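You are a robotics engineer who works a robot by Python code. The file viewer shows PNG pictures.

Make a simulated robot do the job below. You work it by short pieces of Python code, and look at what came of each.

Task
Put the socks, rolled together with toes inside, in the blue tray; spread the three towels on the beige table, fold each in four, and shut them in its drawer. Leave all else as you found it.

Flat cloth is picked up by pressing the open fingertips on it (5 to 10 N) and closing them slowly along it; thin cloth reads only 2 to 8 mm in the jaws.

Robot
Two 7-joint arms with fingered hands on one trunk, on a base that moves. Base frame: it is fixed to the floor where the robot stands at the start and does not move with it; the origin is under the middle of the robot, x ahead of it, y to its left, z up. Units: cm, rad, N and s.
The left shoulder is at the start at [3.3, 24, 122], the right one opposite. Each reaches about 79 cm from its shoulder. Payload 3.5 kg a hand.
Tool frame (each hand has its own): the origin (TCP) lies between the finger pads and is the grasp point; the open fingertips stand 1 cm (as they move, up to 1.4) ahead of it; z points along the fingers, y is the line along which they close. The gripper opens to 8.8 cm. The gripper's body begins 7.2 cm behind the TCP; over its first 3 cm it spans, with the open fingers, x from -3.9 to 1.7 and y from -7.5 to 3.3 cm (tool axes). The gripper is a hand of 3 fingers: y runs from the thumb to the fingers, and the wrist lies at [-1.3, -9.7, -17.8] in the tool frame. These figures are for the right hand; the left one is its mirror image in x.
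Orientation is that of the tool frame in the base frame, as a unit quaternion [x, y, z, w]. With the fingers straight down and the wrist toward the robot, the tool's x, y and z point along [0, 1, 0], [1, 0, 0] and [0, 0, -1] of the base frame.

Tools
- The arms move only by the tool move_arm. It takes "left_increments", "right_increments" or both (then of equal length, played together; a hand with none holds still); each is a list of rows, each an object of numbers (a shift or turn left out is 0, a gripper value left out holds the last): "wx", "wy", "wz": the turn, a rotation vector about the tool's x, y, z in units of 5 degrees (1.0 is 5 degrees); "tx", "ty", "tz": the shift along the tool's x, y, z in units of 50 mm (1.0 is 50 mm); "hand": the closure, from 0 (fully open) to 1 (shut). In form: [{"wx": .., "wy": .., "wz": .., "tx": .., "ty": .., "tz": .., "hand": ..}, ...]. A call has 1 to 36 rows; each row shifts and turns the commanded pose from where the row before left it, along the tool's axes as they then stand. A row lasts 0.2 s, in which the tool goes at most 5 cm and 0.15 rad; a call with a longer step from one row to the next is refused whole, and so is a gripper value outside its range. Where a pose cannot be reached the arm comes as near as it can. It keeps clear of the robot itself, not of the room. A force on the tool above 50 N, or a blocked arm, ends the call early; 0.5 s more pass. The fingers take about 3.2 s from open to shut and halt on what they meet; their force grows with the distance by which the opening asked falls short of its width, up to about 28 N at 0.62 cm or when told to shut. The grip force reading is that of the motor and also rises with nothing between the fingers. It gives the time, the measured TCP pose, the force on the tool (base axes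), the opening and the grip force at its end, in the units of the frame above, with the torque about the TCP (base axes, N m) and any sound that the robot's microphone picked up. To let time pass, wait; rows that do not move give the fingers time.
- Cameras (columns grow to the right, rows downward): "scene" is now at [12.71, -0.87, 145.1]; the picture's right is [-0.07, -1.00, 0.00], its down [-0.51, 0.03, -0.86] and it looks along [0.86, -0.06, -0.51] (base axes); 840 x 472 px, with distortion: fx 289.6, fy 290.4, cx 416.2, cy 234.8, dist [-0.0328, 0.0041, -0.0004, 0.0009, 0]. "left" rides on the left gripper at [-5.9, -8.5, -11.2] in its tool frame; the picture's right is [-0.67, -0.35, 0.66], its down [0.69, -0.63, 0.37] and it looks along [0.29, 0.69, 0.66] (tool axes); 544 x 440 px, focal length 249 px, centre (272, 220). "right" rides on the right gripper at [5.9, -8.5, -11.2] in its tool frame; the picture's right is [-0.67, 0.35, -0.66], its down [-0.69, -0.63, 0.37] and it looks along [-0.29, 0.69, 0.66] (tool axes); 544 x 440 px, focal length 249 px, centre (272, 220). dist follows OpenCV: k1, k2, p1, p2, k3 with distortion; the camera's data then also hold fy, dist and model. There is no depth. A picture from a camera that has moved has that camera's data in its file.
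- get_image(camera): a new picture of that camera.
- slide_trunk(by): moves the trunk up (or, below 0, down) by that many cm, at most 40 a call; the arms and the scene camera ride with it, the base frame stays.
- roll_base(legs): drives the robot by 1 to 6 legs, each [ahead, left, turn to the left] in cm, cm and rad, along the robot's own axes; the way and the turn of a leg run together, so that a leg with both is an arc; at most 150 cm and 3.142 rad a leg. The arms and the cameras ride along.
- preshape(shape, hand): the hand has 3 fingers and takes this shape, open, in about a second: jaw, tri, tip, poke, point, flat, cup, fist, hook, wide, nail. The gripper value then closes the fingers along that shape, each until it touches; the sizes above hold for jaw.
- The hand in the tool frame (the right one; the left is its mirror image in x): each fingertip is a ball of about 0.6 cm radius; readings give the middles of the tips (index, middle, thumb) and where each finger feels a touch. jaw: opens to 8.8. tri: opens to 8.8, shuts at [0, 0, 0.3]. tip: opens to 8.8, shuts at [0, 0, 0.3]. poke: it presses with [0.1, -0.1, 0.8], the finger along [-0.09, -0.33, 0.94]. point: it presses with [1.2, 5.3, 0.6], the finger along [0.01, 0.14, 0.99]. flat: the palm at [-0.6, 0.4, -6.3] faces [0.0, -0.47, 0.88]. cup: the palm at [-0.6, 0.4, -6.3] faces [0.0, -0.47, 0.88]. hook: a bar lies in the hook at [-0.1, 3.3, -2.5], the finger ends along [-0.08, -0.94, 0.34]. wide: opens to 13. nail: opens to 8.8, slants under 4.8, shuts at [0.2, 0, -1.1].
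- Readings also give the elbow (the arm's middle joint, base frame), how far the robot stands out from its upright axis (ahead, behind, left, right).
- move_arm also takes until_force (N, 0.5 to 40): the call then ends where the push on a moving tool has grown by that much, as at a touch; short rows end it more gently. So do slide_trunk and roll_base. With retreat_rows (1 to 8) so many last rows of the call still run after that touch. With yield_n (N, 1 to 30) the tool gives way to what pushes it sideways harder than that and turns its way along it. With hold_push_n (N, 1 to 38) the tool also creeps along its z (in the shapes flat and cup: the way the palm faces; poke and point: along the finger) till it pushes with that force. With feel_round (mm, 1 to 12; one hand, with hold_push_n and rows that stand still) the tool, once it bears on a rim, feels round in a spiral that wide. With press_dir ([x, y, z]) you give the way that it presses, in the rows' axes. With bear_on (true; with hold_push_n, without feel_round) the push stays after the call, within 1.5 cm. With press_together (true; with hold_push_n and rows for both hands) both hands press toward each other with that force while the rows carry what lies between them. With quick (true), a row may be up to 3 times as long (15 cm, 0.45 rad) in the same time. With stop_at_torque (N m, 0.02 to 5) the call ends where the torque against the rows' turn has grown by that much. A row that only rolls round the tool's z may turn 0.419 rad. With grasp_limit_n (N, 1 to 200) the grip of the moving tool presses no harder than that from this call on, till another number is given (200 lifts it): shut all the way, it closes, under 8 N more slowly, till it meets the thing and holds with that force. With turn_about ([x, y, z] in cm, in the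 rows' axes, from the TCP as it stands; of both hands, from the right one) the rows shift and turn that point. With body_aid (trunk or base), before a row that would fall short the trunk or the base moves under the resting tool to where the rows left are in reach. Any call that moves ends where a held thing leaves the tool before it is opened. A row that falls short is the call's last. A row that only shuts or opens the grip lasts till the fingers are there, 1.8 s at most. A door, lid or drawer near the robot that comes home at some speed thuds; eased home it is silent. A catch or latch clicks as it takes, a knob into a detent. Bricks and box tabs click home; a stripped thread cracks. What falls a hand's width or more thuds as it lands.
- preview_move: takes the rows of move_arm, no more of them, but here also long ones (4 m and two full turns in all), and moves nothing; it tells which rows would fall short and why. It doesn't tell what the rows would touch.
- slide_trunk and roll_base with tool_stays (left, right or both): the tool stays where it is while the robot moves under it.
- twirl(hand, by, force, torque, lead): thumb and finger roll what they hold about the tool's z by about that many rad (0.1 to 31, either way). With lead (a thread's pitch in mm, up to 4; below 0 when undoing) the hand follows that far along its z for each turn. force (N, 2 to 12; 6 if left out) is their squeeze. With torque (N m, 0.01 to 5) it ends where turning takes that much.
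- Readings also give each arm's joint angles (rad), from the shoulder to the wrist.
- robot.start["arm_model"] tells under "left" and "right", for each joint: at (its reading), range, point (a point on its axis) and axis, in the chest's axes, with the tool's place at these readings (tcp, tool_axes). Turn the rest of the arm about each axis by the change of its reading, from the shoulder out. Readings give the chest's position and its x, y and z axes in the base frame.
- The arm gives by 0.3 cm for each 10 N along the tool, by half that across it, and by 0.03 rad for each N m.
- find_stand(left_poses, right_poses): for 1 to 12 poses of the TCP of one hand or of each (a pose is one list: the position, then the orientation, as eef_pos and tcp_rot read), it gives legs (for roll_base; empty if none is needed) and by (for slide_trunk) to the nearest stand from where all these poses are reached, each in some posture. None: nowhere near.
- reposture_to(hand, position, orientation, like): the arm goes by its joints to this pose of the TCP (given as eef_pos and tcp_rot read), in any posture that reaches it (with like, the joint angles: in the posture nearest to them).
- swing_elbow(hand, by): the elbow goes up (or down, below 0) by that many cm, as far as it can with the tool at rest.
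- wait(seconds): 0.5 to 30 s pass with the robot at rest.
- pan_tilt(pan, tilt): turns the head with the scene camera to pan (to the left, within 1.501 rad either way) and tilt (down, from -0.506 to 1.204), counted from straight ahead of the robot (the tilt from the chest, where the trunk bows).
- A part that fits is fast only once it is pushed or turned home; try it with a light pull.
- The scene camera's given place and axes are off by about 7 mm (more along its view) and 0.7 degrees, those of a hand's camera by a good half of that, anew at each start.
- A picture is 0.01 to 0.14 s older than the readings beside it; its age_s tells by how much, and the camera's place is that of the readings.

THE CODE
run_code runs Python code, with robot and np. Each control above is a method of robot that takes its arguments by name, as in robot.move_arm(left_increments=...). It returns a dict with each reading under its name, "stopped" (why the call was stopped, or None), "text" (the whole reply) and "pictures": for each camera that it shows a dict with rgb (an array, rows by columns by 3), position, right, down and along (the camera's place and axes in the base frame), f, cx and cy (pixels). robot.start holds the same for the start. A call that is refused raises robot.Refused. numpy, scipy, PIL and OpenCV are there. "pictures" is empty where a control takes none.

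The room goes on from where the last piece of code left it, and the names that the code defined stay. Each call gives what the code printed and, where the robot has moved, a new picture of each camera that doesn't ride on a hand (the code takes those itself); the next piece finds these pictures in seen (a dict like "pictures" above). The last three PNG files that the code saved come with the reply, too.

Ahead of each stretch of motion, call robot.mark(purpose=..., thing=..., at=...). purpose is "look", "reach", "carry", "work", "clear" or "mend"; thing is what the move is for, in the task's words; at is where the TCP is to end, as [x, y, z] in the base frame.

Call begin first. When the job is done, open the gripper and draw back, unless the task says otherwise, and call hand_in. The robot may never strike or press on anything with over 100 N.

Request:
begin()

```text
The code runs in /workdir/runs/start0.
time_s: 0.0
left_eef_pos: [40.23, 4.57, 87.44]
left_tcp_rot: [0.707, 0.707, -0.001, -0.001]
left_contact_force: [0.0, 0.0, 0.0]
left_wrist_torque: [0.0, 0.0, 0.0]
left_width: 8.78
left_finger_force: 0.1
left_shape: jaw
left_fingertips: [[-0.47, 4.87, 0.13], [1.03, 5.04, 0.33], [0.06, -5.0, 0.07]]
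left_joint angles: [0.154, -0.129, -0.494, 2.004, 0.22, -1.881, 1.021]
left_elbow: [8.0, 18.6, 92.6]
right_eef_pos: [42.3, -36.83, 92.08]
right_tcp_rot: [0.706, 0.708, 0.0, 0.0]
right_contact_force: [0.0, 0.0, 0.0]
right_wrist_torque: [0.0, 0.0, 0.0]
right_width: 8.78
right_finger_force: 0.2
right_shape: jaw
right_fingertips: [[0.48, 4.88, 0.23], [-0.95, 5.0, 0.35], [-0.04, -5.06, 0.16]]
right_joint angles: [0.206, 1.382, -0.435, 2.098, 1.068, -1.093, 1.155]
right_elbow: [8.7, -53.1, 115.6]
trunk travel left (down, up): [-29.7, 15.8]
robot x, y, heading: [0.15, 0.03, 0.002]
stands out: [49.0, 23.0, 30.0, 60.0]
chest position: [-0.79, -0.19, 122.12]
chest axes: [[0.9976, 0.0001, -0.069], [0.0, 1.0, 0.0016], [0.069, -0.0016, 0.9976]]
head pan, tilt: [-0.065, 0.464]
at 0 s; pictures: scene
```

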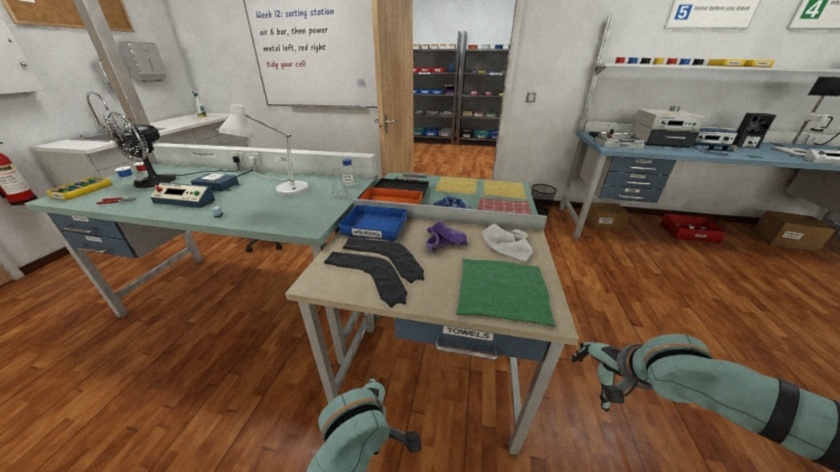

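```python
import cv2, json
from PIL import Image
print(robot.start.keys())
for k,v in robot.start.items():
    if k not in ('pictures','text'): print(k, v)
p=robot.start['pictures']['scene']
print({k:v for k,v in p.items() if k!='rgb'})
im=p['rgb']
def save(im,name,box=None,s=1):
    if box: im=im[box[1]:box[3],box[0]:box[2]]
    if s!=1: im=cv2.resize(im,None,fx=s,fy=s,interpolation=cv2.INTER_CUBIC)
    Image.fromarray(im).save(name)
save(im,'a.png',(270,160,600,400),4)
print([m for m in dir(robot) if not m.startswith('_')])
```

```text
dict_keys(['stopped', 'text', 'time_s', 'left_eef_pos', 'left_tcp_rot', 'left_contact_force', 'left_wrist_torque', 'left_width', 'left_finger_force', 'left_shape', 'left_fingertips', 'left_joint angles', 'left_elbow', 'right_eef_pos', 'right_tcp_rot', 'right_contact_force', 'right_wrist_torque', 'right_width', 'right_finger_force', 'right_shape', 'right_fingertips', 'right_joint angles', 'right_elbow', 'trunk travel left (down, up)', 'robot x, y, heading', 'stands out', 'chest position', 'chest axes', 'head pan, tilt', 'pictures', 'arm_model'])
stopped None
time_s 0.0
left_eef_pos [40.23, 4.57, 87.44]
left_tcp_rot [0.707, 0.707, -0.001, -0.001]
left_contact_force [0.0, 0.0, 0.0]
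left_wrist_torque [0.0, 0.0, 0.0]
left_width 8.78
left_finger_force 0.1
left_shape jaw
left_fingertips [[-0.47, 4.87, 0.13], [1.03, 5.04, 0.33], [0.06, -5.0, 0.07]]
left_joint angles [0.154, -0.129, -0.494, 2.004, 0.22, -1.881, 1.021]
left_elbow [8.0, 18.6, 92.6]
right_eef_pos [42.3, -36.83, 92.08]
right_tcp_rot [0.706, 0.708, 0.0, 0.0]
right_contact_force [0.0, 0.0, 0.0]
right_wrist_torque [0.0, 0.0, 0.0]
right_width 8.78
right_finger_force 0.2
right_shape jaw
right_fingertips [[0.48, 4.88, 0.23], [-0.95, 5.0, 0.35], [-0.04, -5.06, 0.16]]
right_joint angles [0.206, 1.382, -0.435, 2.098, 1.068, -1.093, 1.155]
right_elbow [8.7, -53.1, 115.6]
trunk travel left (down, up) [-29.7, 15.8]
robot x, y, heading [0.15, 0.03, 0.002]
stands out [49.0, 23.0, 30.0, 60.0]
chest position [-0.79, -0.19, 122.12]
chest axes [[0.9976, 0.0001, -0.069], [0.0, 1.0, 0.0016], [0.069, -0.0016, 0.9976]]
head pan, tilt [-0.065, 0.464]
arm_model {'left': {'at': [0.15411, -0.12915, -0.49375, 2.00364, 0.21939, -1.88181, 1.02137], 'range': [[-1.15192, 2.96706], [-0.40143, 2.56563], [-2.56563, 2.56563], [0.03491, 2.51327], [-2.86234, 2.86234], [-2.86234, 2.86234], [-3.00197, 3.00197]], 'point': [[3.82, 17.49, 0.08], [4.13, 24.22, 0.1], [5.4, 23.02, -8.77], [10.8, 18.74, -28.9], [18.62, 14.05, -25.9], [32.28, 6.16, -14.54], [35.89, 6.15, -18.7]], 'axis': [[0.0003, -0.9558, -0.294], [0.9879, -0.0453, 0.1482], [-0.141, 0.1334, 0.981], [-0.5247, -0.8503, 0.0402], [-0.7029, 0.4061, -0.584], [-0.8855, -0.4525, -0.1053], [-0.6556, 0.002, 0.7551]], 'slides': [False, False, False, False, False, False, False], 'tcp': [43.17, 4.85, -31.61], 'tool_axes': [[0.0, 1.0, -0.0026], [0.9976, 0.0002, 0.0692], [0.0692, -0.0026, -0.9976]]}, 'right': {'at': [0.20682, 1.3823, -0.43529, 2.09719, 1.06744, -1.09205, 1.15593], 'range':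 [[-1.15192, 2.96706], [-0.40143, 2.56563], [-2.56563, 2.56563], [0.03491, 2.51327], [-2.86234, 2.86234], [-2.86234, 2.86234], [-3.00197, 3.00197]], 'point': [[3.82, -17.11, 0.14], [4.23, -23.84, 0.19], [5.1, -32.69, -1.4], [9.92, -52.94, -5.78], [18.74, -49.61, -7.54], [34.0, -37.76, -9.64], [37.61, -37.77, -13.79]], 'axis': [[-0.0005, -0.9549, 0.297], [-0.9784, -0.0609, -0.1974], [0.0965, -0.9796, -0.1762], [0.247, -0.1479, 0.9577], [0.7852, 0.6097, -0.1083], [0.9266, -0.3475, 0.1435], [0.6559, -0.0019, -0.7548]], 'slides': [False, False, False, False, False, False, False], 'tcp': [44.9, -36.54, -26.71], 'tool_axes': [[-0.001, 1.0, -0.0035], [0.9976, 0.0013, 0.0696], [0.0696, -0.0034, -0.9976]]}}
{'position': array([ 12.71,  -0.87, 145.1 ]), 'right': array([-0.0652, -0.9979,  0.003 ]), 'down': array([-0.5079,  0.0306, -0.8609]), 'along': array([ 0.8589, -0.0576, -0.5088]), 'f': 289.6, 'cx': 416.2, 'cy': 234.8, 'fy': 290.4, 'dist': array([-0.0328,  0.0041, -0.0004,  0.0009,  0.    ]), 'model': 'radial', 'age_s': 0.032}
['Refused', 'start']
at 0 s; pictures: a.png
```

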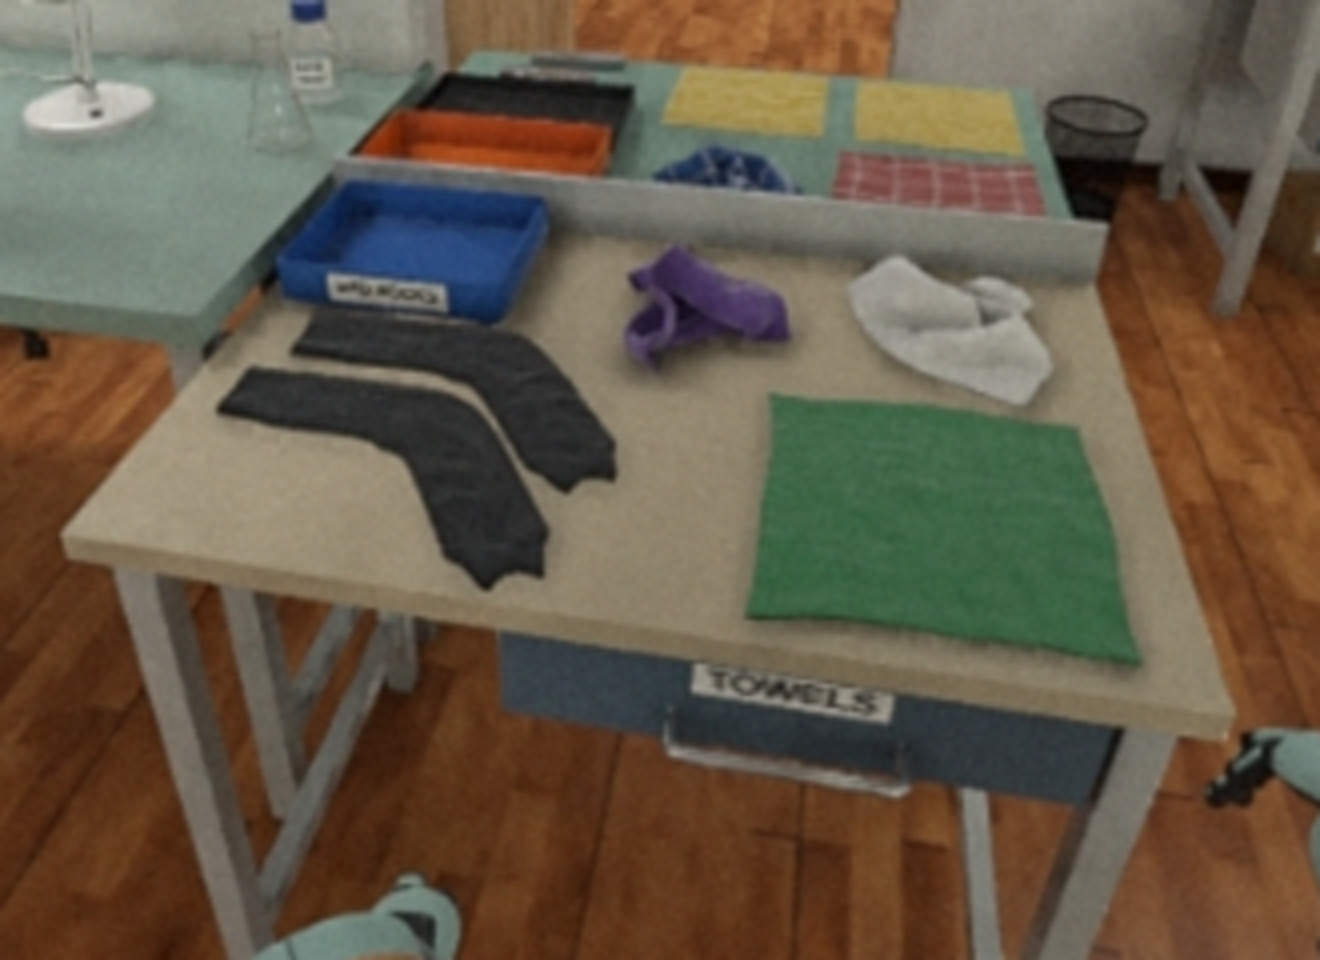

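```python
from scipy.spatial.transform import Rotation as Rot
np.set_printoptions(precision=2,suppress=True,linewidth=150)
def ray(p,u,v):
    fy=p.get('fy',p['f'])
    K=np.array([[p['f'],0,p['cx']],[0,fy,p['cy']],[0,0,1.]])
    d=p.get('dist',None)
    if d is None: x,y=(u-p['cx'])/p['f'],(v-p['cy'])/fy
    else: x,y=cv2.undistortPoints(np.array([[[u,v]]],float),K,np.array(d,float))[0,0]
    r=x*np.array(p['right'])+y*np.array(p['down'])+np.array(p['along'])
    return r/np.linalg.norm(r)
def onz(p,u,v,z):
    r=ray(p,u,v);o=np.array(p['position']);return o+r*(z-o[2])/r[2]
def proj(p,P):
    P=np.atleast_2d(np.array(P,float))-np.array(p['position'])
    c=np.stack([P@np.array(p['right']),P@np.array(p['down']),P@np.array(p['along'])],1)
    x=c[:,0]/c[:,2];y=c[:,1]/c[:,2]
    d=p.get('dist',None)
    if d is not None:
        k1,k2,p1,p2,k3=d;r2=x*x+y*y;f=1+k1*r2+k2*r2*r2+k3*r2**3
        x,y=x*f+2*p1*x*y+p2*(r2+2*x*x),y*f+p1*(r2+2*y*y)+2*p2*x*y
    return np.stack([x*p['f']+p['cx'],y*p.get('fy',p['f'])+p['cy']],1)
def tri(obs):
    A=np.zeros((3,3));b=np.zeros(3)
    for p,u,v in obs:
        r=ray(p,u,v);M=np.eye(3)-np.outer(r,r);A+=M;b+=M@np.array(p['position'])
    X=np.linalg.solve(A,b)
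    return X,[np.round(proj(p,X)[0]-[u,v],1) for p,u,v in obs]
def pic(c):
    r=robot.get_image(camera=c);return r['pictures'][c]
P0=pic('scene');L0=pic('left');R0=pic('right')
print({k:v for k,v in L0.items() if k!='rgb'})
save(L0['rgb'],'l.png',s=2);save(R0['rgb'],'r.png',s=2)
print('foot',onz(P0,514,453,0), onz(P0,332,400,0))
for z in (70,72,75,78,80):
    print(z,[onz(P0,u,v,z) for u,v in [(286,293.5),(577.5,338),(543,231),(341,222)]])
```

```text
{'position': array([31.76, -1.29, 98.66]), 'right': array([-0.35, -0.67, -0.66]), 'down': array([-0.63,  0.69, -0.36]), 'along': array([ 0.69,  0.29, -0.66]), 'f': 248.9, 'cx': 272.0, 'cy': 220.0, 'age_s': 0.044}
foot [ 68.13 -47.76   0.  ] [97.04 35.85  0.  ]
70 [array([98.66, 43.1 , 70.  ]), array([ 71.44, -56.87,  70.  ]), array([139.36, -76.11,  70.  ]), array([155.78,  31.13,  70.  ])]
72 [array([96.37, 41.93, 72.  ]), array([ 69.88, -55.37,  72.  ]), array([135.99, -74.1 ,  72.  ]), array([151.97,  30.28,  72.  ])]
75 [array([92.93, 40.17, 75.  ]), array([ 67.53, -53.14,  75.  ]), array([130.93, -71.1 ,  75.  ]), array([146.25,  29.  ,  75.  ])]
78 [array([89.5 , 38.41, 78.  ]), array([ 65.18, -50.9 ,  78.  ]), array([125.87, -68.09,  78.  ]), array([140.54,  27.72,  78.  ])]
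80 [array([87.21, 37.24, 80.  ]), array([ 63.62, -49.41,  80.  ]), array([122.5 , -66.09,  80.  ]), array([136.73,  26.87,  80.  ])]
at 0 s; pictures: l.png, r.png
```

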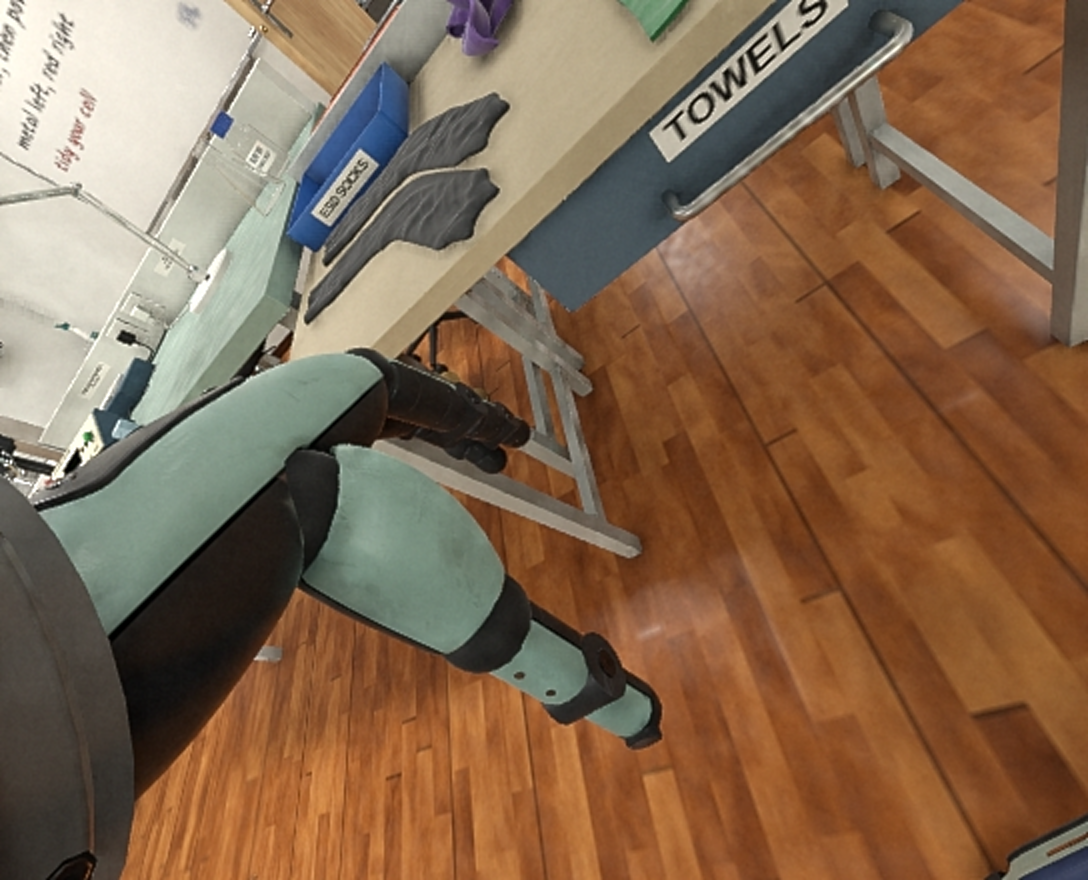

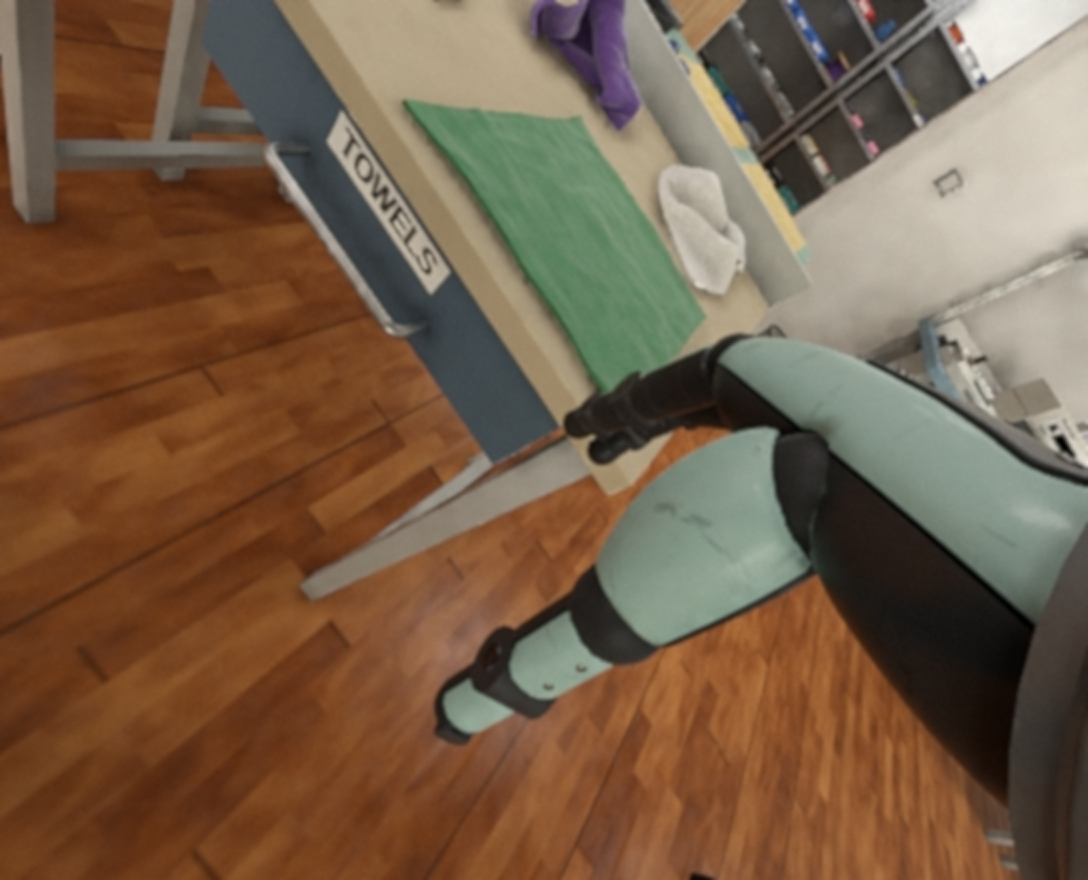

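```python
def S4(x,y): return (270+(x+.5)/4-.5,160+(y+.5)/4-.5)
def H2(x,y): return ((x+.5)/2-.5,(y+.5)/2-.5)
print('green FL',tri([(P0,*S4(748,617)),(L0,*H2(652,41)),(R0,*H2(403,101))]))
print('green BL',tri([(P0,*S4(771,394)),(R0,*H2(581,117))]))
print('green BR',tri([(P0,*S4(1079,427)),(R0,*H2(705,316))]))
print('label BL',tri([(P0,*S4(692,692)),(L0,*H2(668,162)),(R0,*H2(326,141))]))
print('label BR',tri([(P0,*S4(891,724)),(R0,*H2(431,294))]))
print('handle L',tri([(P0,*S4(672,748)),(L0,*H2(682,213)),(R0,*H2(272,151))]))
print('handle R',tri([(P0,*S4(903,790)),(L0,*H2(903,30)),(R0,*H2(394,330))]))
print('drawer BL',tri([(P0,*S4(503,709)),(L0,*H2(571,312)),(R0,*H2(203,45))]))
print('drawer BR',tri([(P0,*S4(1078,805)),(R0,*H2(493,464))]))
print('table FR bottom',tri([(P0,*S4(1226,740)),(R0,*H2(609,494))]))
print('sock1 toe',tri([(P0,*S4(487,589)),(L0,*H2(499,192))]),tri([(P0,*S4(543,574)),(L0,*H2(486,169))]))
print('sock1 cuff',tri([(P0,*S4(218,411)),(L0,*H2(307,323))]))
print('tray',tri([(P0,*S4(548,200)),(L0,*H2(385,63))]))
```

```text
green FL (array([ 74.15, -16.75,  79.91]), [array([-1.7,  2.3]), array([-1.9, -3.2]), array([3.2, 2.1])])
green BL (array([102.19, -24.39,  80.8 ]), [array([-0.7,  0.7]), array([1.5, 0. ])])
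green BR (array([ 96.16, -52.4 ,  80.21]), [array([-0.6,  0.3]), array([1. , 0.4])])
label BL (array([ 74.1 , -12.98,  71.8 ]), [array([-1.4,  2.7]), array([-1.4, -2.3]), array([3.5, 0.8])])
label BR (array([ 70.21, -28.01,  71.99]), [array([-0.7,  1.9]), array([ 3.1, -0.9])])
handle L (array([ 70.9 , -10.93,  69.31]), [array([-1.9,  2.8]), array([-0.5, -3.2]), array([3.5, 0.7])])
handle R (array([ 65.96, -28.13,  69.45]), [array([-0.4,  2.7]), array([-2.4, -1.1]), array([ 2.8, -0.2])])
drawer BL (array([78.65,  2.32, 65.39]), [array([-2.1,  2.8]), array([ 0.2, -2.7]), array([ 3.5, -0.2])])
drawer BR (array([ 69.72, -45.17,  61.28]), [array([-0.5,  1.5]), array([ 2.1, -0.6])])
table FR bottom (array([ 66.45, -52.56,  73.38]), [array([-0.1,  0.1]), array([0.2, 0.1])])
sock1 toe (array([79.35,  0.63, 79.61]), [array([5.6, 0.2]), array([-6.6,  7.2])]) (array([78.49, -1.88, 81.95]), [array([-0.5,  0. ]), array([ 0.5, -0.7])])
sock1 cuff (array([102.49,  28.66,  80.63]), [array([-2.5,  1.3]), array([ 0.8, -3.5])])
tray (array([140.2 ,  -3.88,  83.9 ]), [array([-1.7,  0.1]), array([ 1.3, -2.3])])
at 0 s; pictures: none, as the robot has not moved
```

```python
ZT=79.0
A=onz(P0,*S4(63,535),ZT);B=onz(P0,*S4(1231,712),ZT);C=onz(P0,*S4(1094,283),ZT)
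print(A,B,C,np.linalg.norm(A-B),np.linalg.norm(B-C))
TV=(A-B)/np.linalg.norm(A-B);TU=np.array([TV[1],-TV[0],0]);TO=(A+B)/2;TO[2]=0
print(TO,TU,TV,np.arctan2(TU[1],TU[0]))
def W(u,v,z): return TO+u*TU+v*TV+np.array([0,0,z])
def T(P): d=np.array(P,float)-TO;return np.array([d@TU,d@TV,d[2]])
def top(p,name=None,z=None,ur=(-8,66),vr=(-50,50),s=12,grid=5,marks=None):
    z=ZT if z is None else z
    us=ur[1]-(np.arange(int((ur[1]-ur[0])*s))+.5)/s;vs=vr[1]-(np.arange(int((vr[1]-vr[0])*s))+.5)/s
    U,V=np.meshgrid(us,vs,indexing='ij')
    Pw=TO+U.reshape(-1,1)*TU+V.reshape(-1,1)*TV+np.array([0,0,z])
    px=proj(p,Pw)
    dep=(Pw-np.array(p['position']))@np.array(p['along']);px[dep<1]=-10
    px=px.reshape(U.shape+(2,)).astype(np.float32)
    im=cv2.remap(p['rgb'],px[...,0],px[...,1],cv2.INTER_CUBIC)
    if grid:
        o=im.copy()
        for u in range(int(np.ceil(ur[0]/grid))*grid,int(ur[1])+1,grid):
            y=int((ur[1]-u)*s);cv2.line(o,(0,y),(im.shape[1],y),(255,255,0) if u%10==0 else (255,255,255),1)
        for v in range(int(np.ceil(vr[0]/grid))*grid,int(vr[1])+1,grid):
            x=int((vr[1]-v)*s);cv2.line(o,(x,0),(x,im.shape[0]),(255,255,0) if v%10==0 else (255,255,255),1)
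        im=cv2.addWeighted(im,.78,o,.22,0)
        for u in range(int(np.ceil(ur[0]/grid))*grid,int(ur[1])+1,grid):
            cv2.putText(im,str(u),(2,int((ur[1]-u)*s)+4),0,.45,(255,255,0),1,cv2.LINE_AA)
        for v in range(int(np.ceil(vr[0]/grid))*grid,int(vr[1])+1,grid):
            cv2.putText(im,str(v),(int((vr[1]-v)*s)-10,12),0,.45,(255,255,0),1,cv2.LINE_AA)
    for m in (marks or []):
        cv2.circle(im,(int((vr[1]-m[1])*s),int((ur[1]-m[0])*s)),4,(255,0,0),-1)
    if name: Image.fromarray(im).save(name)
    return im
top(P0,'t.png');
```

```text
[88.43 38.06 79.  ] [ 64.53 -50.19  79.  ] [124.75 -67.41  79.  ] 91.42810870995459 62.629444411197724
[76.48 -6.07  0.  ] [ 0.97 -0.26  0.  ] [0.26 0.97 0.  ] -0.26445388376146284
at 0 s; pictures: t.png
```

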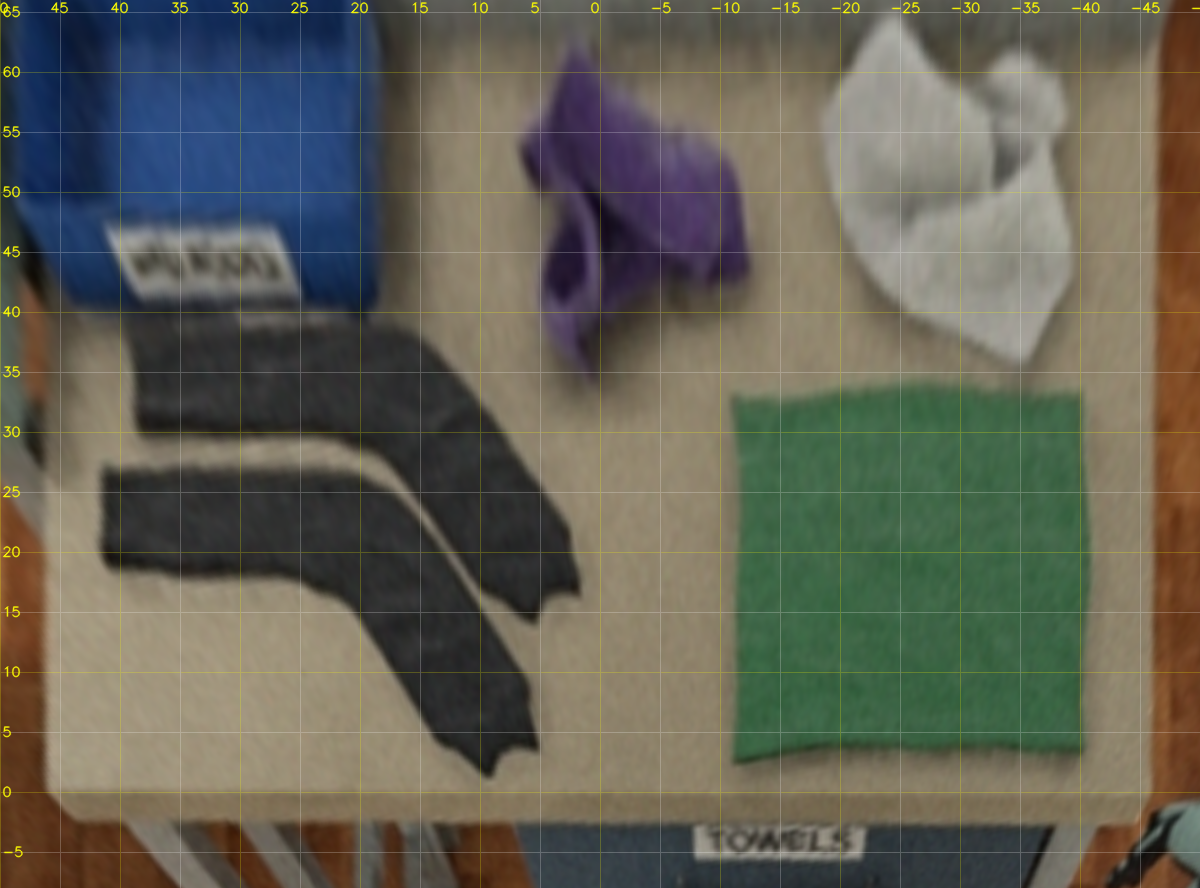

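```python
TH=np.arctan2(TU[1],TU[0])
R_DOWN=np.array([[0,1,0],[1,0,0],[0,0,-1.]]).T
def ori(yaw=0,pitch=0,roll=0):
    # yaw (deg): tool y relative to table's u, to the left; pitch>0: fingers point ahead (wrist sinks on thumb side); roll about tool y
    R=Rot.from_euler('z',TH+np.radians(yaw)).as_matrix()@R_DOWN
    return R@Rot.from_euler('x',-np.radians(pitch)).as_matrix()@Rot.from_euler('y',np.radians(roll)).as_matrix()
def pose(u,v,z,yaw=0,pitch=0,roll=0): return list(map(float,W(u,v,z)))+list(map(float,Rot.from_matrix(ori(yaw,pitch,roll)).as_quat()))
print(ori(0,30))
def fs(L=None,R=None):
    kw={}
    if L: kw['left_poses']=L
    if R: kw['right_poses']=R
    r=robot.find_stand(**kw);return r
r=fs([pose(34.5,36,79.5,-90),pose(22,39,90,-90)],[pose(18,6,79.5,35),pose(5,9,79.5,35,30),pose(22,35,82,88,-50),pose(22,25,82,88,30)])
print(r)
print(fs(None,[pose(50,30,86,45,0)])['text'])
print(fs(None,[pose(50,-30,80,0,0)])['text'])
print(fs(None,[pose(33,-30,80,0,0)])['text'])
```

```text
[[ 0.26  0.84  0.48]
 [ 0.97 -0.23 -0.13]
 [ 0.    0.5  -0.87]]
{'stopped': None, 'text': 'legs: [[67.5, 52.5, 0.0], [0.0, 0.0, -0.524]]\nby: -20.0', 'legs': [[67.5, 52.5, 0.0], [0.0, 0.0, -0.524]], 'by': -20.0, 'pictures': {}}
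legs: [[60.0, 15.0, 0.0], [0.0, 0.0, 0.524]]
by: -20.0
legs: [[45.0, -15.0, 0.0], [0.0, 0.0, 0.262]]
by: -20.0
legs: [[37.5, 0.0, 0.0]]
by: -20.0
at 0 s; pictures: scene
```

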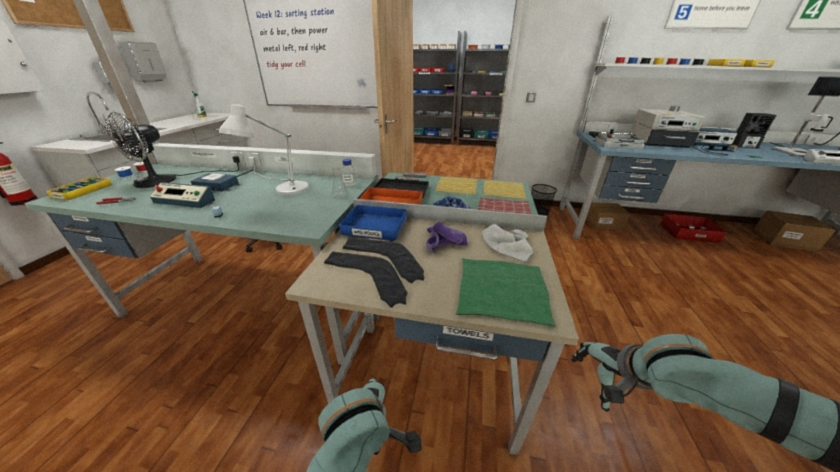

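```python
from scipy.optimize import least_squares
AM=robot.start['arm_model']
def rotm(a,t):
    a=np.array(a,float);a/=np.linalg.norm(a);K=np.array([[0,-a[2],a[1]],[a[2],0,-a[0]],[-a[1],a[0],0]])
    return np.eye(3)+np.sin(t)*K+(1-np.cos(t))*K@K
def ortho(M):
    U,_,Vt=np.linalg.svd(M);return U@Vt
def fk(h,q,full=False):
    m=AM[h];R=np.eye(3);t=np.zeros(3);pts=[];axs=[]
    for i in range(7):
        p=np.array(m['point'][i]);Ri=rotm(m['axis'][i],q[i]-m['at'][i])
        pts.append(R@p+t);axs.append(R@np.array(m['axis'][i]))
        t=t+R@(p-Ri@p);R=R@Ri
    P=R@np.array(m['tcp'])+t;Q=R@ortho(np.array(m['tool_axes']).T)
    return (P,Q,np.array(pts),np.array(axs)) if full else (P,Q)
def ik(h,P,Q,q0,chest,it=80):
    cp,cR=chest;Pc=cR.T@(np.array(P)-cp);Qc=cR.T@Q
    rg=np.array(AM[h]['range']);lo=rg[:,0]+.05;hi=rg[:,1]-.05;lo[3]=0.25
    q=np.clip(np.array(q0,float),lo,hi)
    for k in range(it):
        p,R,pts,axs=fk(h,q,True)
        e=np.r_[(Pc-p)/30,Rot.from_matrix(Qc@R.T).as_rotvec()]
        if np.linalg.norm(e)<1e-3: break
        J=np.vstack([np.cross(axs,p-pts).T/30,axs.T])
        act=np.ones(7)
        for _ in range(3):
            Ja=J*act;dq=Ja.T@np.linalg.solve(Ja@Ja.T+.002*np.eye(6),e)
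            bad=((q+dq<lo)&(q<=lo+1e-6))|((q+dq>hi)&(q>=hi-1e-6))
            if not bad.any():break
            act[bad]=0
        n=np.abs(dq).max()
        if n>.3:dq*=.3/n
        q=np.clip(q+dq,lo,hi)
    p,R,pts,axs=fk(h,q,True)
    return q,np.linalg.norm(Pc-p),np.linalg.norm(Rot.from_matrix(Qc@R.T).as_rotvec()),pts@cR.T+cp
ST=robot.start
def chest_of(s): return np.array(s['chest position']),ortho(np.array(s['chest axes']).T)
cp,cR=chest_of(ST)
for h in('left','right'):
    p,R=fk(h,ST[h+'_joint angles']);print(cR@p+cp,ST[h+'_eef_pos'])
def chest_at(u,v,yaw=0,dz=0):
    Rz=Rot.from_euler('z',TH+np.radians(yaw)).as_matrix()
    return W(u,v,0)+Rz@(cp-np.array([.15,.03,0]))+[0,0,dz],Rz@cR
for su,dz in[(-30,0),(-30,-15),(-25,-15)]:
  c=chest_at(su,20,0,dz);print('stand',su,dz)
  for h,a in [('left',(34.5,36,79.5,-90)),('left',(34.5,36,79.5,0)),('left',(22,39,90,-90)),('right',(18,6,79.5,35)),('right',(5,9,79.5,35,30)),('right',(10,12,83,35,-50)),('right',(22,35,82,88,-50)),('right',(22,25,82,88,30)),('right',(50,30,86,45,0)),('right',(50,30,86,20,35)),('left',(50,30,86,0,35))]:
    q,e,er,pts=ik(h,W(*a[:3]),ori(*a[3:]),ST[h+'_joint angles'],c)
    print(h,a,q,round(e,1),round(er,2),'elbow',T(pts[3]))
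```

```text
[40.09  4.69 87.62] [40.23, 4.57, 87.44]
[ 42.12 -36.66  92.29] [42.3, -36.83, 92.08]
stand -30 0
left (34.5, 36, 79.5, -90) [ 1.22  0.35 -1.42  0.25  2.7  -1.25 -1.42] 5.2 0.11 elbow [  2.57  45.18 111.14]
left (34.5, 36, 79.5, 0) [ 0.86  0.16 -0.26  0.75  0.41 -1.    0.64] 0.0 0.0 elbow [ -2.52  44.12 102.94]
left (22, 39, 90, -90) [ 0.75  0.47 -0.21  1.23  1.86 -1.98 -0.58] 0.0 0.0 elbow [ -4.6   54.07 103.3 ]
right (18, 6, 79.5, 35) [ 0.61  0.71 -0.89  1.63  0.93 -0.96  0.58] 0.0 0.0 elbow [ -9.51 -20.19 102.71]
right (5, 9, 79.5, 35, 30) [-0.05  0.68 -0.74  1.98 -0.18 -0.36  0.82] 0.0 0.0 elbow [-28.19 -21.51  97.28]
right (10, 12, 83, 35, -50) [ 1.02  0.37 -1.12  1.27  1.79 -2.03  1.09] 0.0 0.0 elbow [  0.07  -7.64 106.84]
right (22, 35, 82, 88, -50) [ 1.47 -0.35 -1.57  0.25  1.9  -1.47 -0.2 ] 8.0 0.18 elbow [ -3.57  15.4  113.75]
right (22, 25, 82, 88, 30) [ 0.95  0.17 -0.81  0.58  2.43 -1.14 -1.43] 0.0 0.0 elbow [ -1.44  -2.66 104.3 ]
right (50, 30, 86, 45, 0) [ 1.44  0.01 -1.58  0.25  2.1  -0.51 -0.28] 14.5 0.2 elbow [  2.23   6.21 114.78]
right (50, 30, 86, 20, 35) [ 1.32 -0.06 -1.57  0.25 -0.38 -0.27  2.24] 11.1 0.01 elbow [  0.48   6.98 111.09]
left (50, 30, 86, 0, 35) [ 1.24  0.13 -1.52  0.25 -0.2  -0.4   2.19] 5.8 0.01 elbow [  1.71  38.74 110.1 ]
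stand -30 -15
left (34.5, 36, 79.5, -90) [ 1.34  0.33 -0.29  0.25  1.77 -1.74 -1.06] 2.0 0.04 elbow [  4.51  45.01 102.24]
left (34.5, 36, 79.5, 0) [ 0.89  0.11  0.    1.19  0.51 -1.61  0.7 ] 0.0 0.0 elbow [-1.95 43.13 88.63]
left (22, 39, 90, -90) [ 0.93  0.46 -0.01  1.38  2.22 -2.54  0.02] 0.0 0.0 elbow [-0.81 52.85 92.65]
right (18, 6, 79.5, 35) [ 0.78  0.88 -0.77  1.94  1.25 -1.34  0.81] 0.0 0.0 elbow [ -6.65 -23.17  93.96]
right (5, 9, 79.5, 35, 30) [ 0.05  0.83 -0.61  2.46  0.33 -0.89  0.82] 0.0 0.0 elbow [-24.82 -25.06  85.29]
right (10, 12, 83, 35, -50) [ 1.32  0.56 -1.16  1.53  2.27 -2.23  1.4 ] 0.0 0.0 elbow [  3.67 -10.36 101.8 ]
right (22, 35, 82, 88, -50) [ 1.76 -0.31 -1.57  0.25  2.25 -1.77 -0.1 ] 5.7 0.13 elbow [ -2.64  16.71 105.75]
right (22, 25, 82, 88, 30) [ 1.01  0.45 -0.83  1.2   2.24 -1.03 -0.87] 0.0 0.0 elbow [  0.21 -10.23  92.94]
right (50, 30, 86, 45, 0) [ 1.65  0.06 -1.58  0.25  2.24 -0.73 -0.19] 11.6 0.2 elbow [  3.4    6.61 106.11]
right (50, 30, 86, 20, 35) [ 1.54 -0.02 -1.57  0.25  0.48 -0.23  1.46] 6.3 0.03 elbow [  2.29   7.85 102.26]
left (50, 30, 86, 0, 35) [ 1.37  0.12 -0.62  0.25 -0.09 -0.4   1.2 ] 0.8 0.0 elbow [  3.75  37.96 101.06]
stand -25 -15
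left (34.5, 36, 79.5, -90) [ 1.1   0.34 -0.11  0.71  1.71 -1.98 -0.74] 0.0 0.0 elbow [ 7.14 47.71 95.75]
left (34.5, 36, 79.5, 0) [ 0.73  0.05  0.02  1.49  0.53 -1.79  0.74] 0.0 0.0 elbow [-0.57 42.52 84.88]
left (22, 39, 90, -90) [ 0.8   0.52 -0.03  1.65  2.34 -2.55  0.18] 0.0 0.0 elbow [ 1.45 55.35 90.31]
right (18, 6, 79.5, 35) [ 0.69  0.94 -0.76  2.14  1.2  -1.39  0.94] 0.0 0.0 elbow [ -3.95 -24.98  93.62]
right (5, 9, 79.5, 35, 30) [-0.5  -0.35 -0.07  2.46  1.07 -1.42 -0.59] 2.1 0.03 elbow [-33.63   7.01  81.15]
right (10, 12, 83, 35, -50) [ 1.29  0.61 -1.17  1.76  2.29 -2.22  1.56] 0.0 0.0 elbow [  8.09 -12.17 101.37]
right (22, 35, 82, 88, -50) [ 1.77 -0.35 -1.57  0.28  2.3  -1.84 -0.  ] 3.3 0.07 elbow [  1.57  17.54 105.66]
right (22, 25, 82, 88, 30) [ 0.95  0.56 -0.91  1.49  2.13 -0.86 -0.76] 0.0 0.0 elbow [  3.7  -13.9   92.48]
right (50, 30, 86, 45, 0) [ 1.66  0.04 -1.57  0.25  2.24 -0.8  -0.15] 7.9 0.14 elbow [  8.17   7.26 106.21]
right (50, 30, 86, 20, 35) [ 1.51 -0.05 -1.43  0.25  0.44 -0.27  1.38] 2.0 0.01 elbow [  6.81   8.71 101.83]
left (50, 30, 86, 0, 35) [ 1.04  0.17 -0.35  0.92 -0.04 -0.78  0.98] 0.0 0.0 elbow [ 5.66 42.77 92.37]
at 0 s; pictures: none, as the robot has not moved
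```

```python
robot.mark(purpose="look",thing="beige table",at=[40.2,4.6,87.4])
ST=robot.pan_tilt(pan=0.0,tilt=0.95)
print(ST['text'])
```

```text
time_s: 1.3
left_eef_pos: [40.23, 4.59, 87.41]
left_tcp_rot: [0.707, 0.707, 0.0, -0.001]
left_contact_force: [-0.5, -0.4, 0.8]
left_wrist_torque: [0.06, -0.02, 0.05]
left_width: 8.78
left_finger_force: 0.0
left_shape: jaw
left_fingertips: [[-0.47, 4.87, 0.13], [1.03, 5.04, 0.33], [0.06, -5.0, 0.07]]
left_joint angles: [0.154, -0.129, -0.494, 2.002, 0.22, -1.881, 1.021]
left_elbow: [8.0, 18.6, 92.6]
right_eef_pos: [42.3, -36.82, 92.1]
right_tcp_rot: [0.706, 0.708, -0.001, -0.001]
right_contact_force: [0.0, -0.2, -0.3]
right_wrist_torque: [0.05, -0.03, 0.04]
right_width: 8.78
right_finger_force: 0.1
right_shape: jaw
right_fingertips: [[0.48, 4.88, 0.23], [-0.95, 5.0, 0.35], [-0.04, -5.06, 0.16]]
right_joint angles: [0.208, 1.382, -0.436, 2.096, 1.07, -1.093, 1.155]
right_elbow: [8.7, -53.1, 115.6]
trunk travel left (down, up): [-29.7, 15.8]
robot x, y, heading: [0.15, 0.03, 0.002]
stands out: [49.0, 23.0, 30.0, 60.0]
chest position: [-0.79, -0.19, 122.12]
chest axes: [[0.9976, 0.0001, -0.069], [0.0, 1.0, 0.0016], [0.069, -0.0016, 0.9976]]
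head pan, tilt: [0.0, 0.948]
at 1 s; pictures: scene
```

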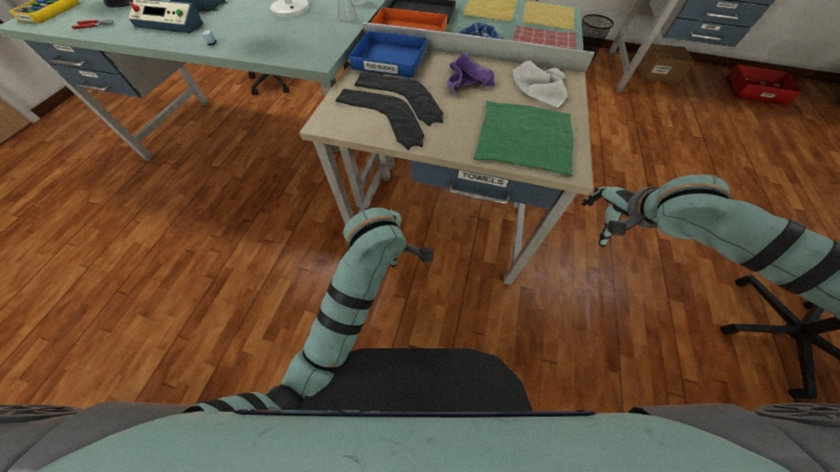

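```python
P1=seen['scene'];print({k:v for k,v in P1.items() if k!='rgb'})
for z in (15,25,35,60,75): print(z,onz(P1,420,348,z),onz(P1,490,355,z),onz(P1,531,408,z))
for z in (75,100,120,130): print('chest',z,onz(P1,420,411,z))
# base front corner seen from left cam
print(ray(L0,*H2(1000,868)),L0['position'])
for z in (15,25,35): print(z,onz(L0,*H2(1003,862),z),onz(L0,*H2(1087,818),z))
save(L0['rgb'],'l.png',(440,360,544,440),8)
save(P1['rgb'],'a.png',(280,300,560,440),4)
```

```text
{'position': array([ 10.3 ,  -0.21, 140.91]), 'right': array([ 0., -1., -0.]), 'down': array([-0.85,  0.  , -0.53]), 'along': array([ 0.53,  0.  , -0.85]), 'f': 289.6, 'cx': 416.2, 'cy': 234.8, 'fy': 290.4, 'dist': array([-0.03,  0.  , -0.  ,  0.  ,  0.  ]), 'model': 'radial', 'age_s': 0.046}
15 [33.25 -1.56 15.  ] [ 30.44 -30.18  15.  ] [ 11.41 -43.31  15.  ]
25 [31.43 -1.45 25.  ] [ 28.84 -27.8   25.  ] [ 11.32 -39.89  25.  ]
35 [29.6  -1.34 35.  ] [ 27.24 -25.42  35.  ] [ 11.24 -36.46  35.  ]
60 [25.05 -1.08 60.  ] [ 23.24 -19.47  60.  ] [ 11.02 -27.91  60.  ]
75 [22.31 -0.92 75.  ] [ 20.84 -15.9   75.  ] [ 10.88 -22.77  75.  ]
chest 75 [10.49 -0.83 75.  ]
chest 100 [ 10.42  -0.6  100.  ]
chest 120 [ 10.36  -0.41 120.  ]
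chest 130 [ 10.33  -0.31 130.  ]
[-0.1   0.16 -0.98] [31.76 -1.29 98.66]
15 [23.16 12.06 15.  ] [23.39  2.64 15.  ]
25 [24.19 10.47 25.  ] [24.39  2.17 25.  ]
35 [25.22  8.87 35.  ] [25.39  1.7  35.  ]
at 1 s; pictures: l.png, a.png
```

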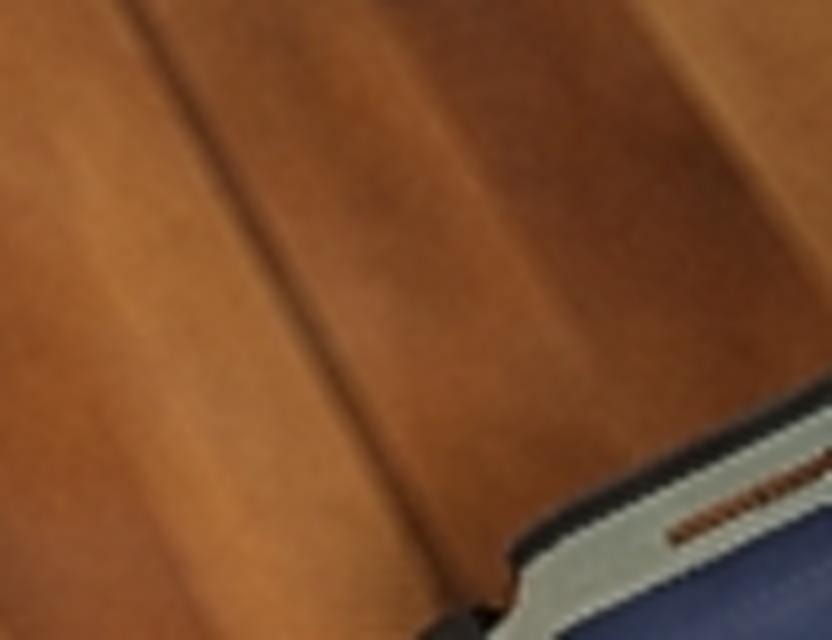

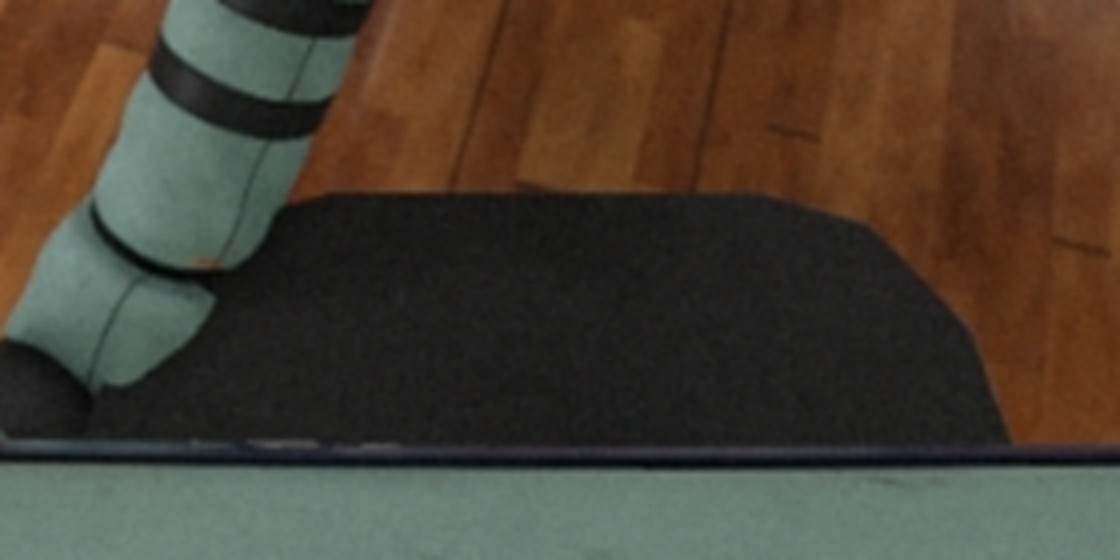

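```python
def leg_to(u,v,yaw=0):
    x,y,h=ST['robot x, y, heading'];g=W(u,v,0);th=TH+np.radians(yaw)-h
    d=np.array([[np.cos(h),np.sin(h)],[-np.sin(h),np.cos(h)]])@(g[:2]-[x,y])
    if abs(th)>1e-4:
        a,b=np.sin(th)/th,(1-np.cos(th))/th;d=np.linalg.solve([[a,-b],[b,a]],d)
    return [float(d[0]),float(d[1]),float(th)]
def show(s=None):
    s=s or ST
    print('t',s['time_s'],'stopped',s['stopped'])
    for h in('left','right'):
        print(h,'T',T(s[h+'_eef_pos']),'F',s[h+'_contact_force'],'w',s[h+'_width'],'gf',s[h+'_finger_force'],'q',s[h+'_joint angles'],'elb',T(s[h+'_elbow']))
    x,y,hd=s['robot x, y, heading'];print('base',T([x,y,0])[:2],round(np.degrees(hd-TH),1),'out',s['stands out'],'chest',T(s['chest position']),s['chest axes'][0])
lg=leg_to(-29,23);print(lg)
robot.mark(purpose="reach",thing="socks",at=list(map(float,W(11,27.6,87.4))))
ST=robot.roll_base(legs=[lg]);show()
```

```text
[50.93433432429149, 30.684176616911717, -0.26645388376146284]
t 5.7 stopped None
left T [10.1  27.05 87.36] F [-2.2, -0.3, 0.4] w 8.78 gf 0.0 q [0.173, -0.098, -0.51, 2.002, 0.25, -1.901, 1.065] elb [-21.6   41.98  92.5 ]
right T [ 11.92 -14.39  92.07] F [-1.8, -1.2, 1.2] w 8.78 gf 0.1 q [0.209, 1.381, -0.436, 2.096, 1.07, -1.093, 1.155] elb [-21.87 -30.51 115.6 ]
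base [-30.3   22.54] -0.4 out [49.0, 25.0, 30.0, 60.0] chest [-30.94  22.5  122.14] [0.9614, -0.2663, -0.0697]
at 6 s; pictures: scene
```

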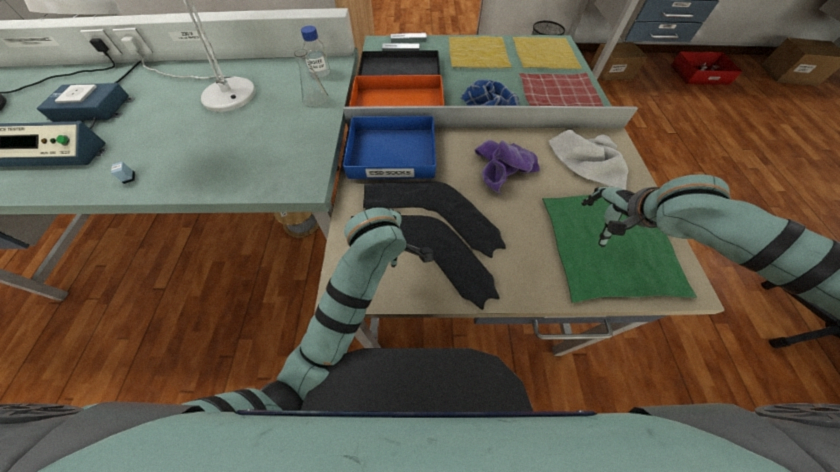

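```python
P2=pic('scene');L2=pic('left');R2=pic('right')
save(L2['rgb'],'l.png',s=2);save(R2['rgb'],'r.png',s=2)
save(P2['rgb'],'a.png',(310,90,730,360),3)
```

```text
at 6 s; pictures: l.png, r.png, a.png
```

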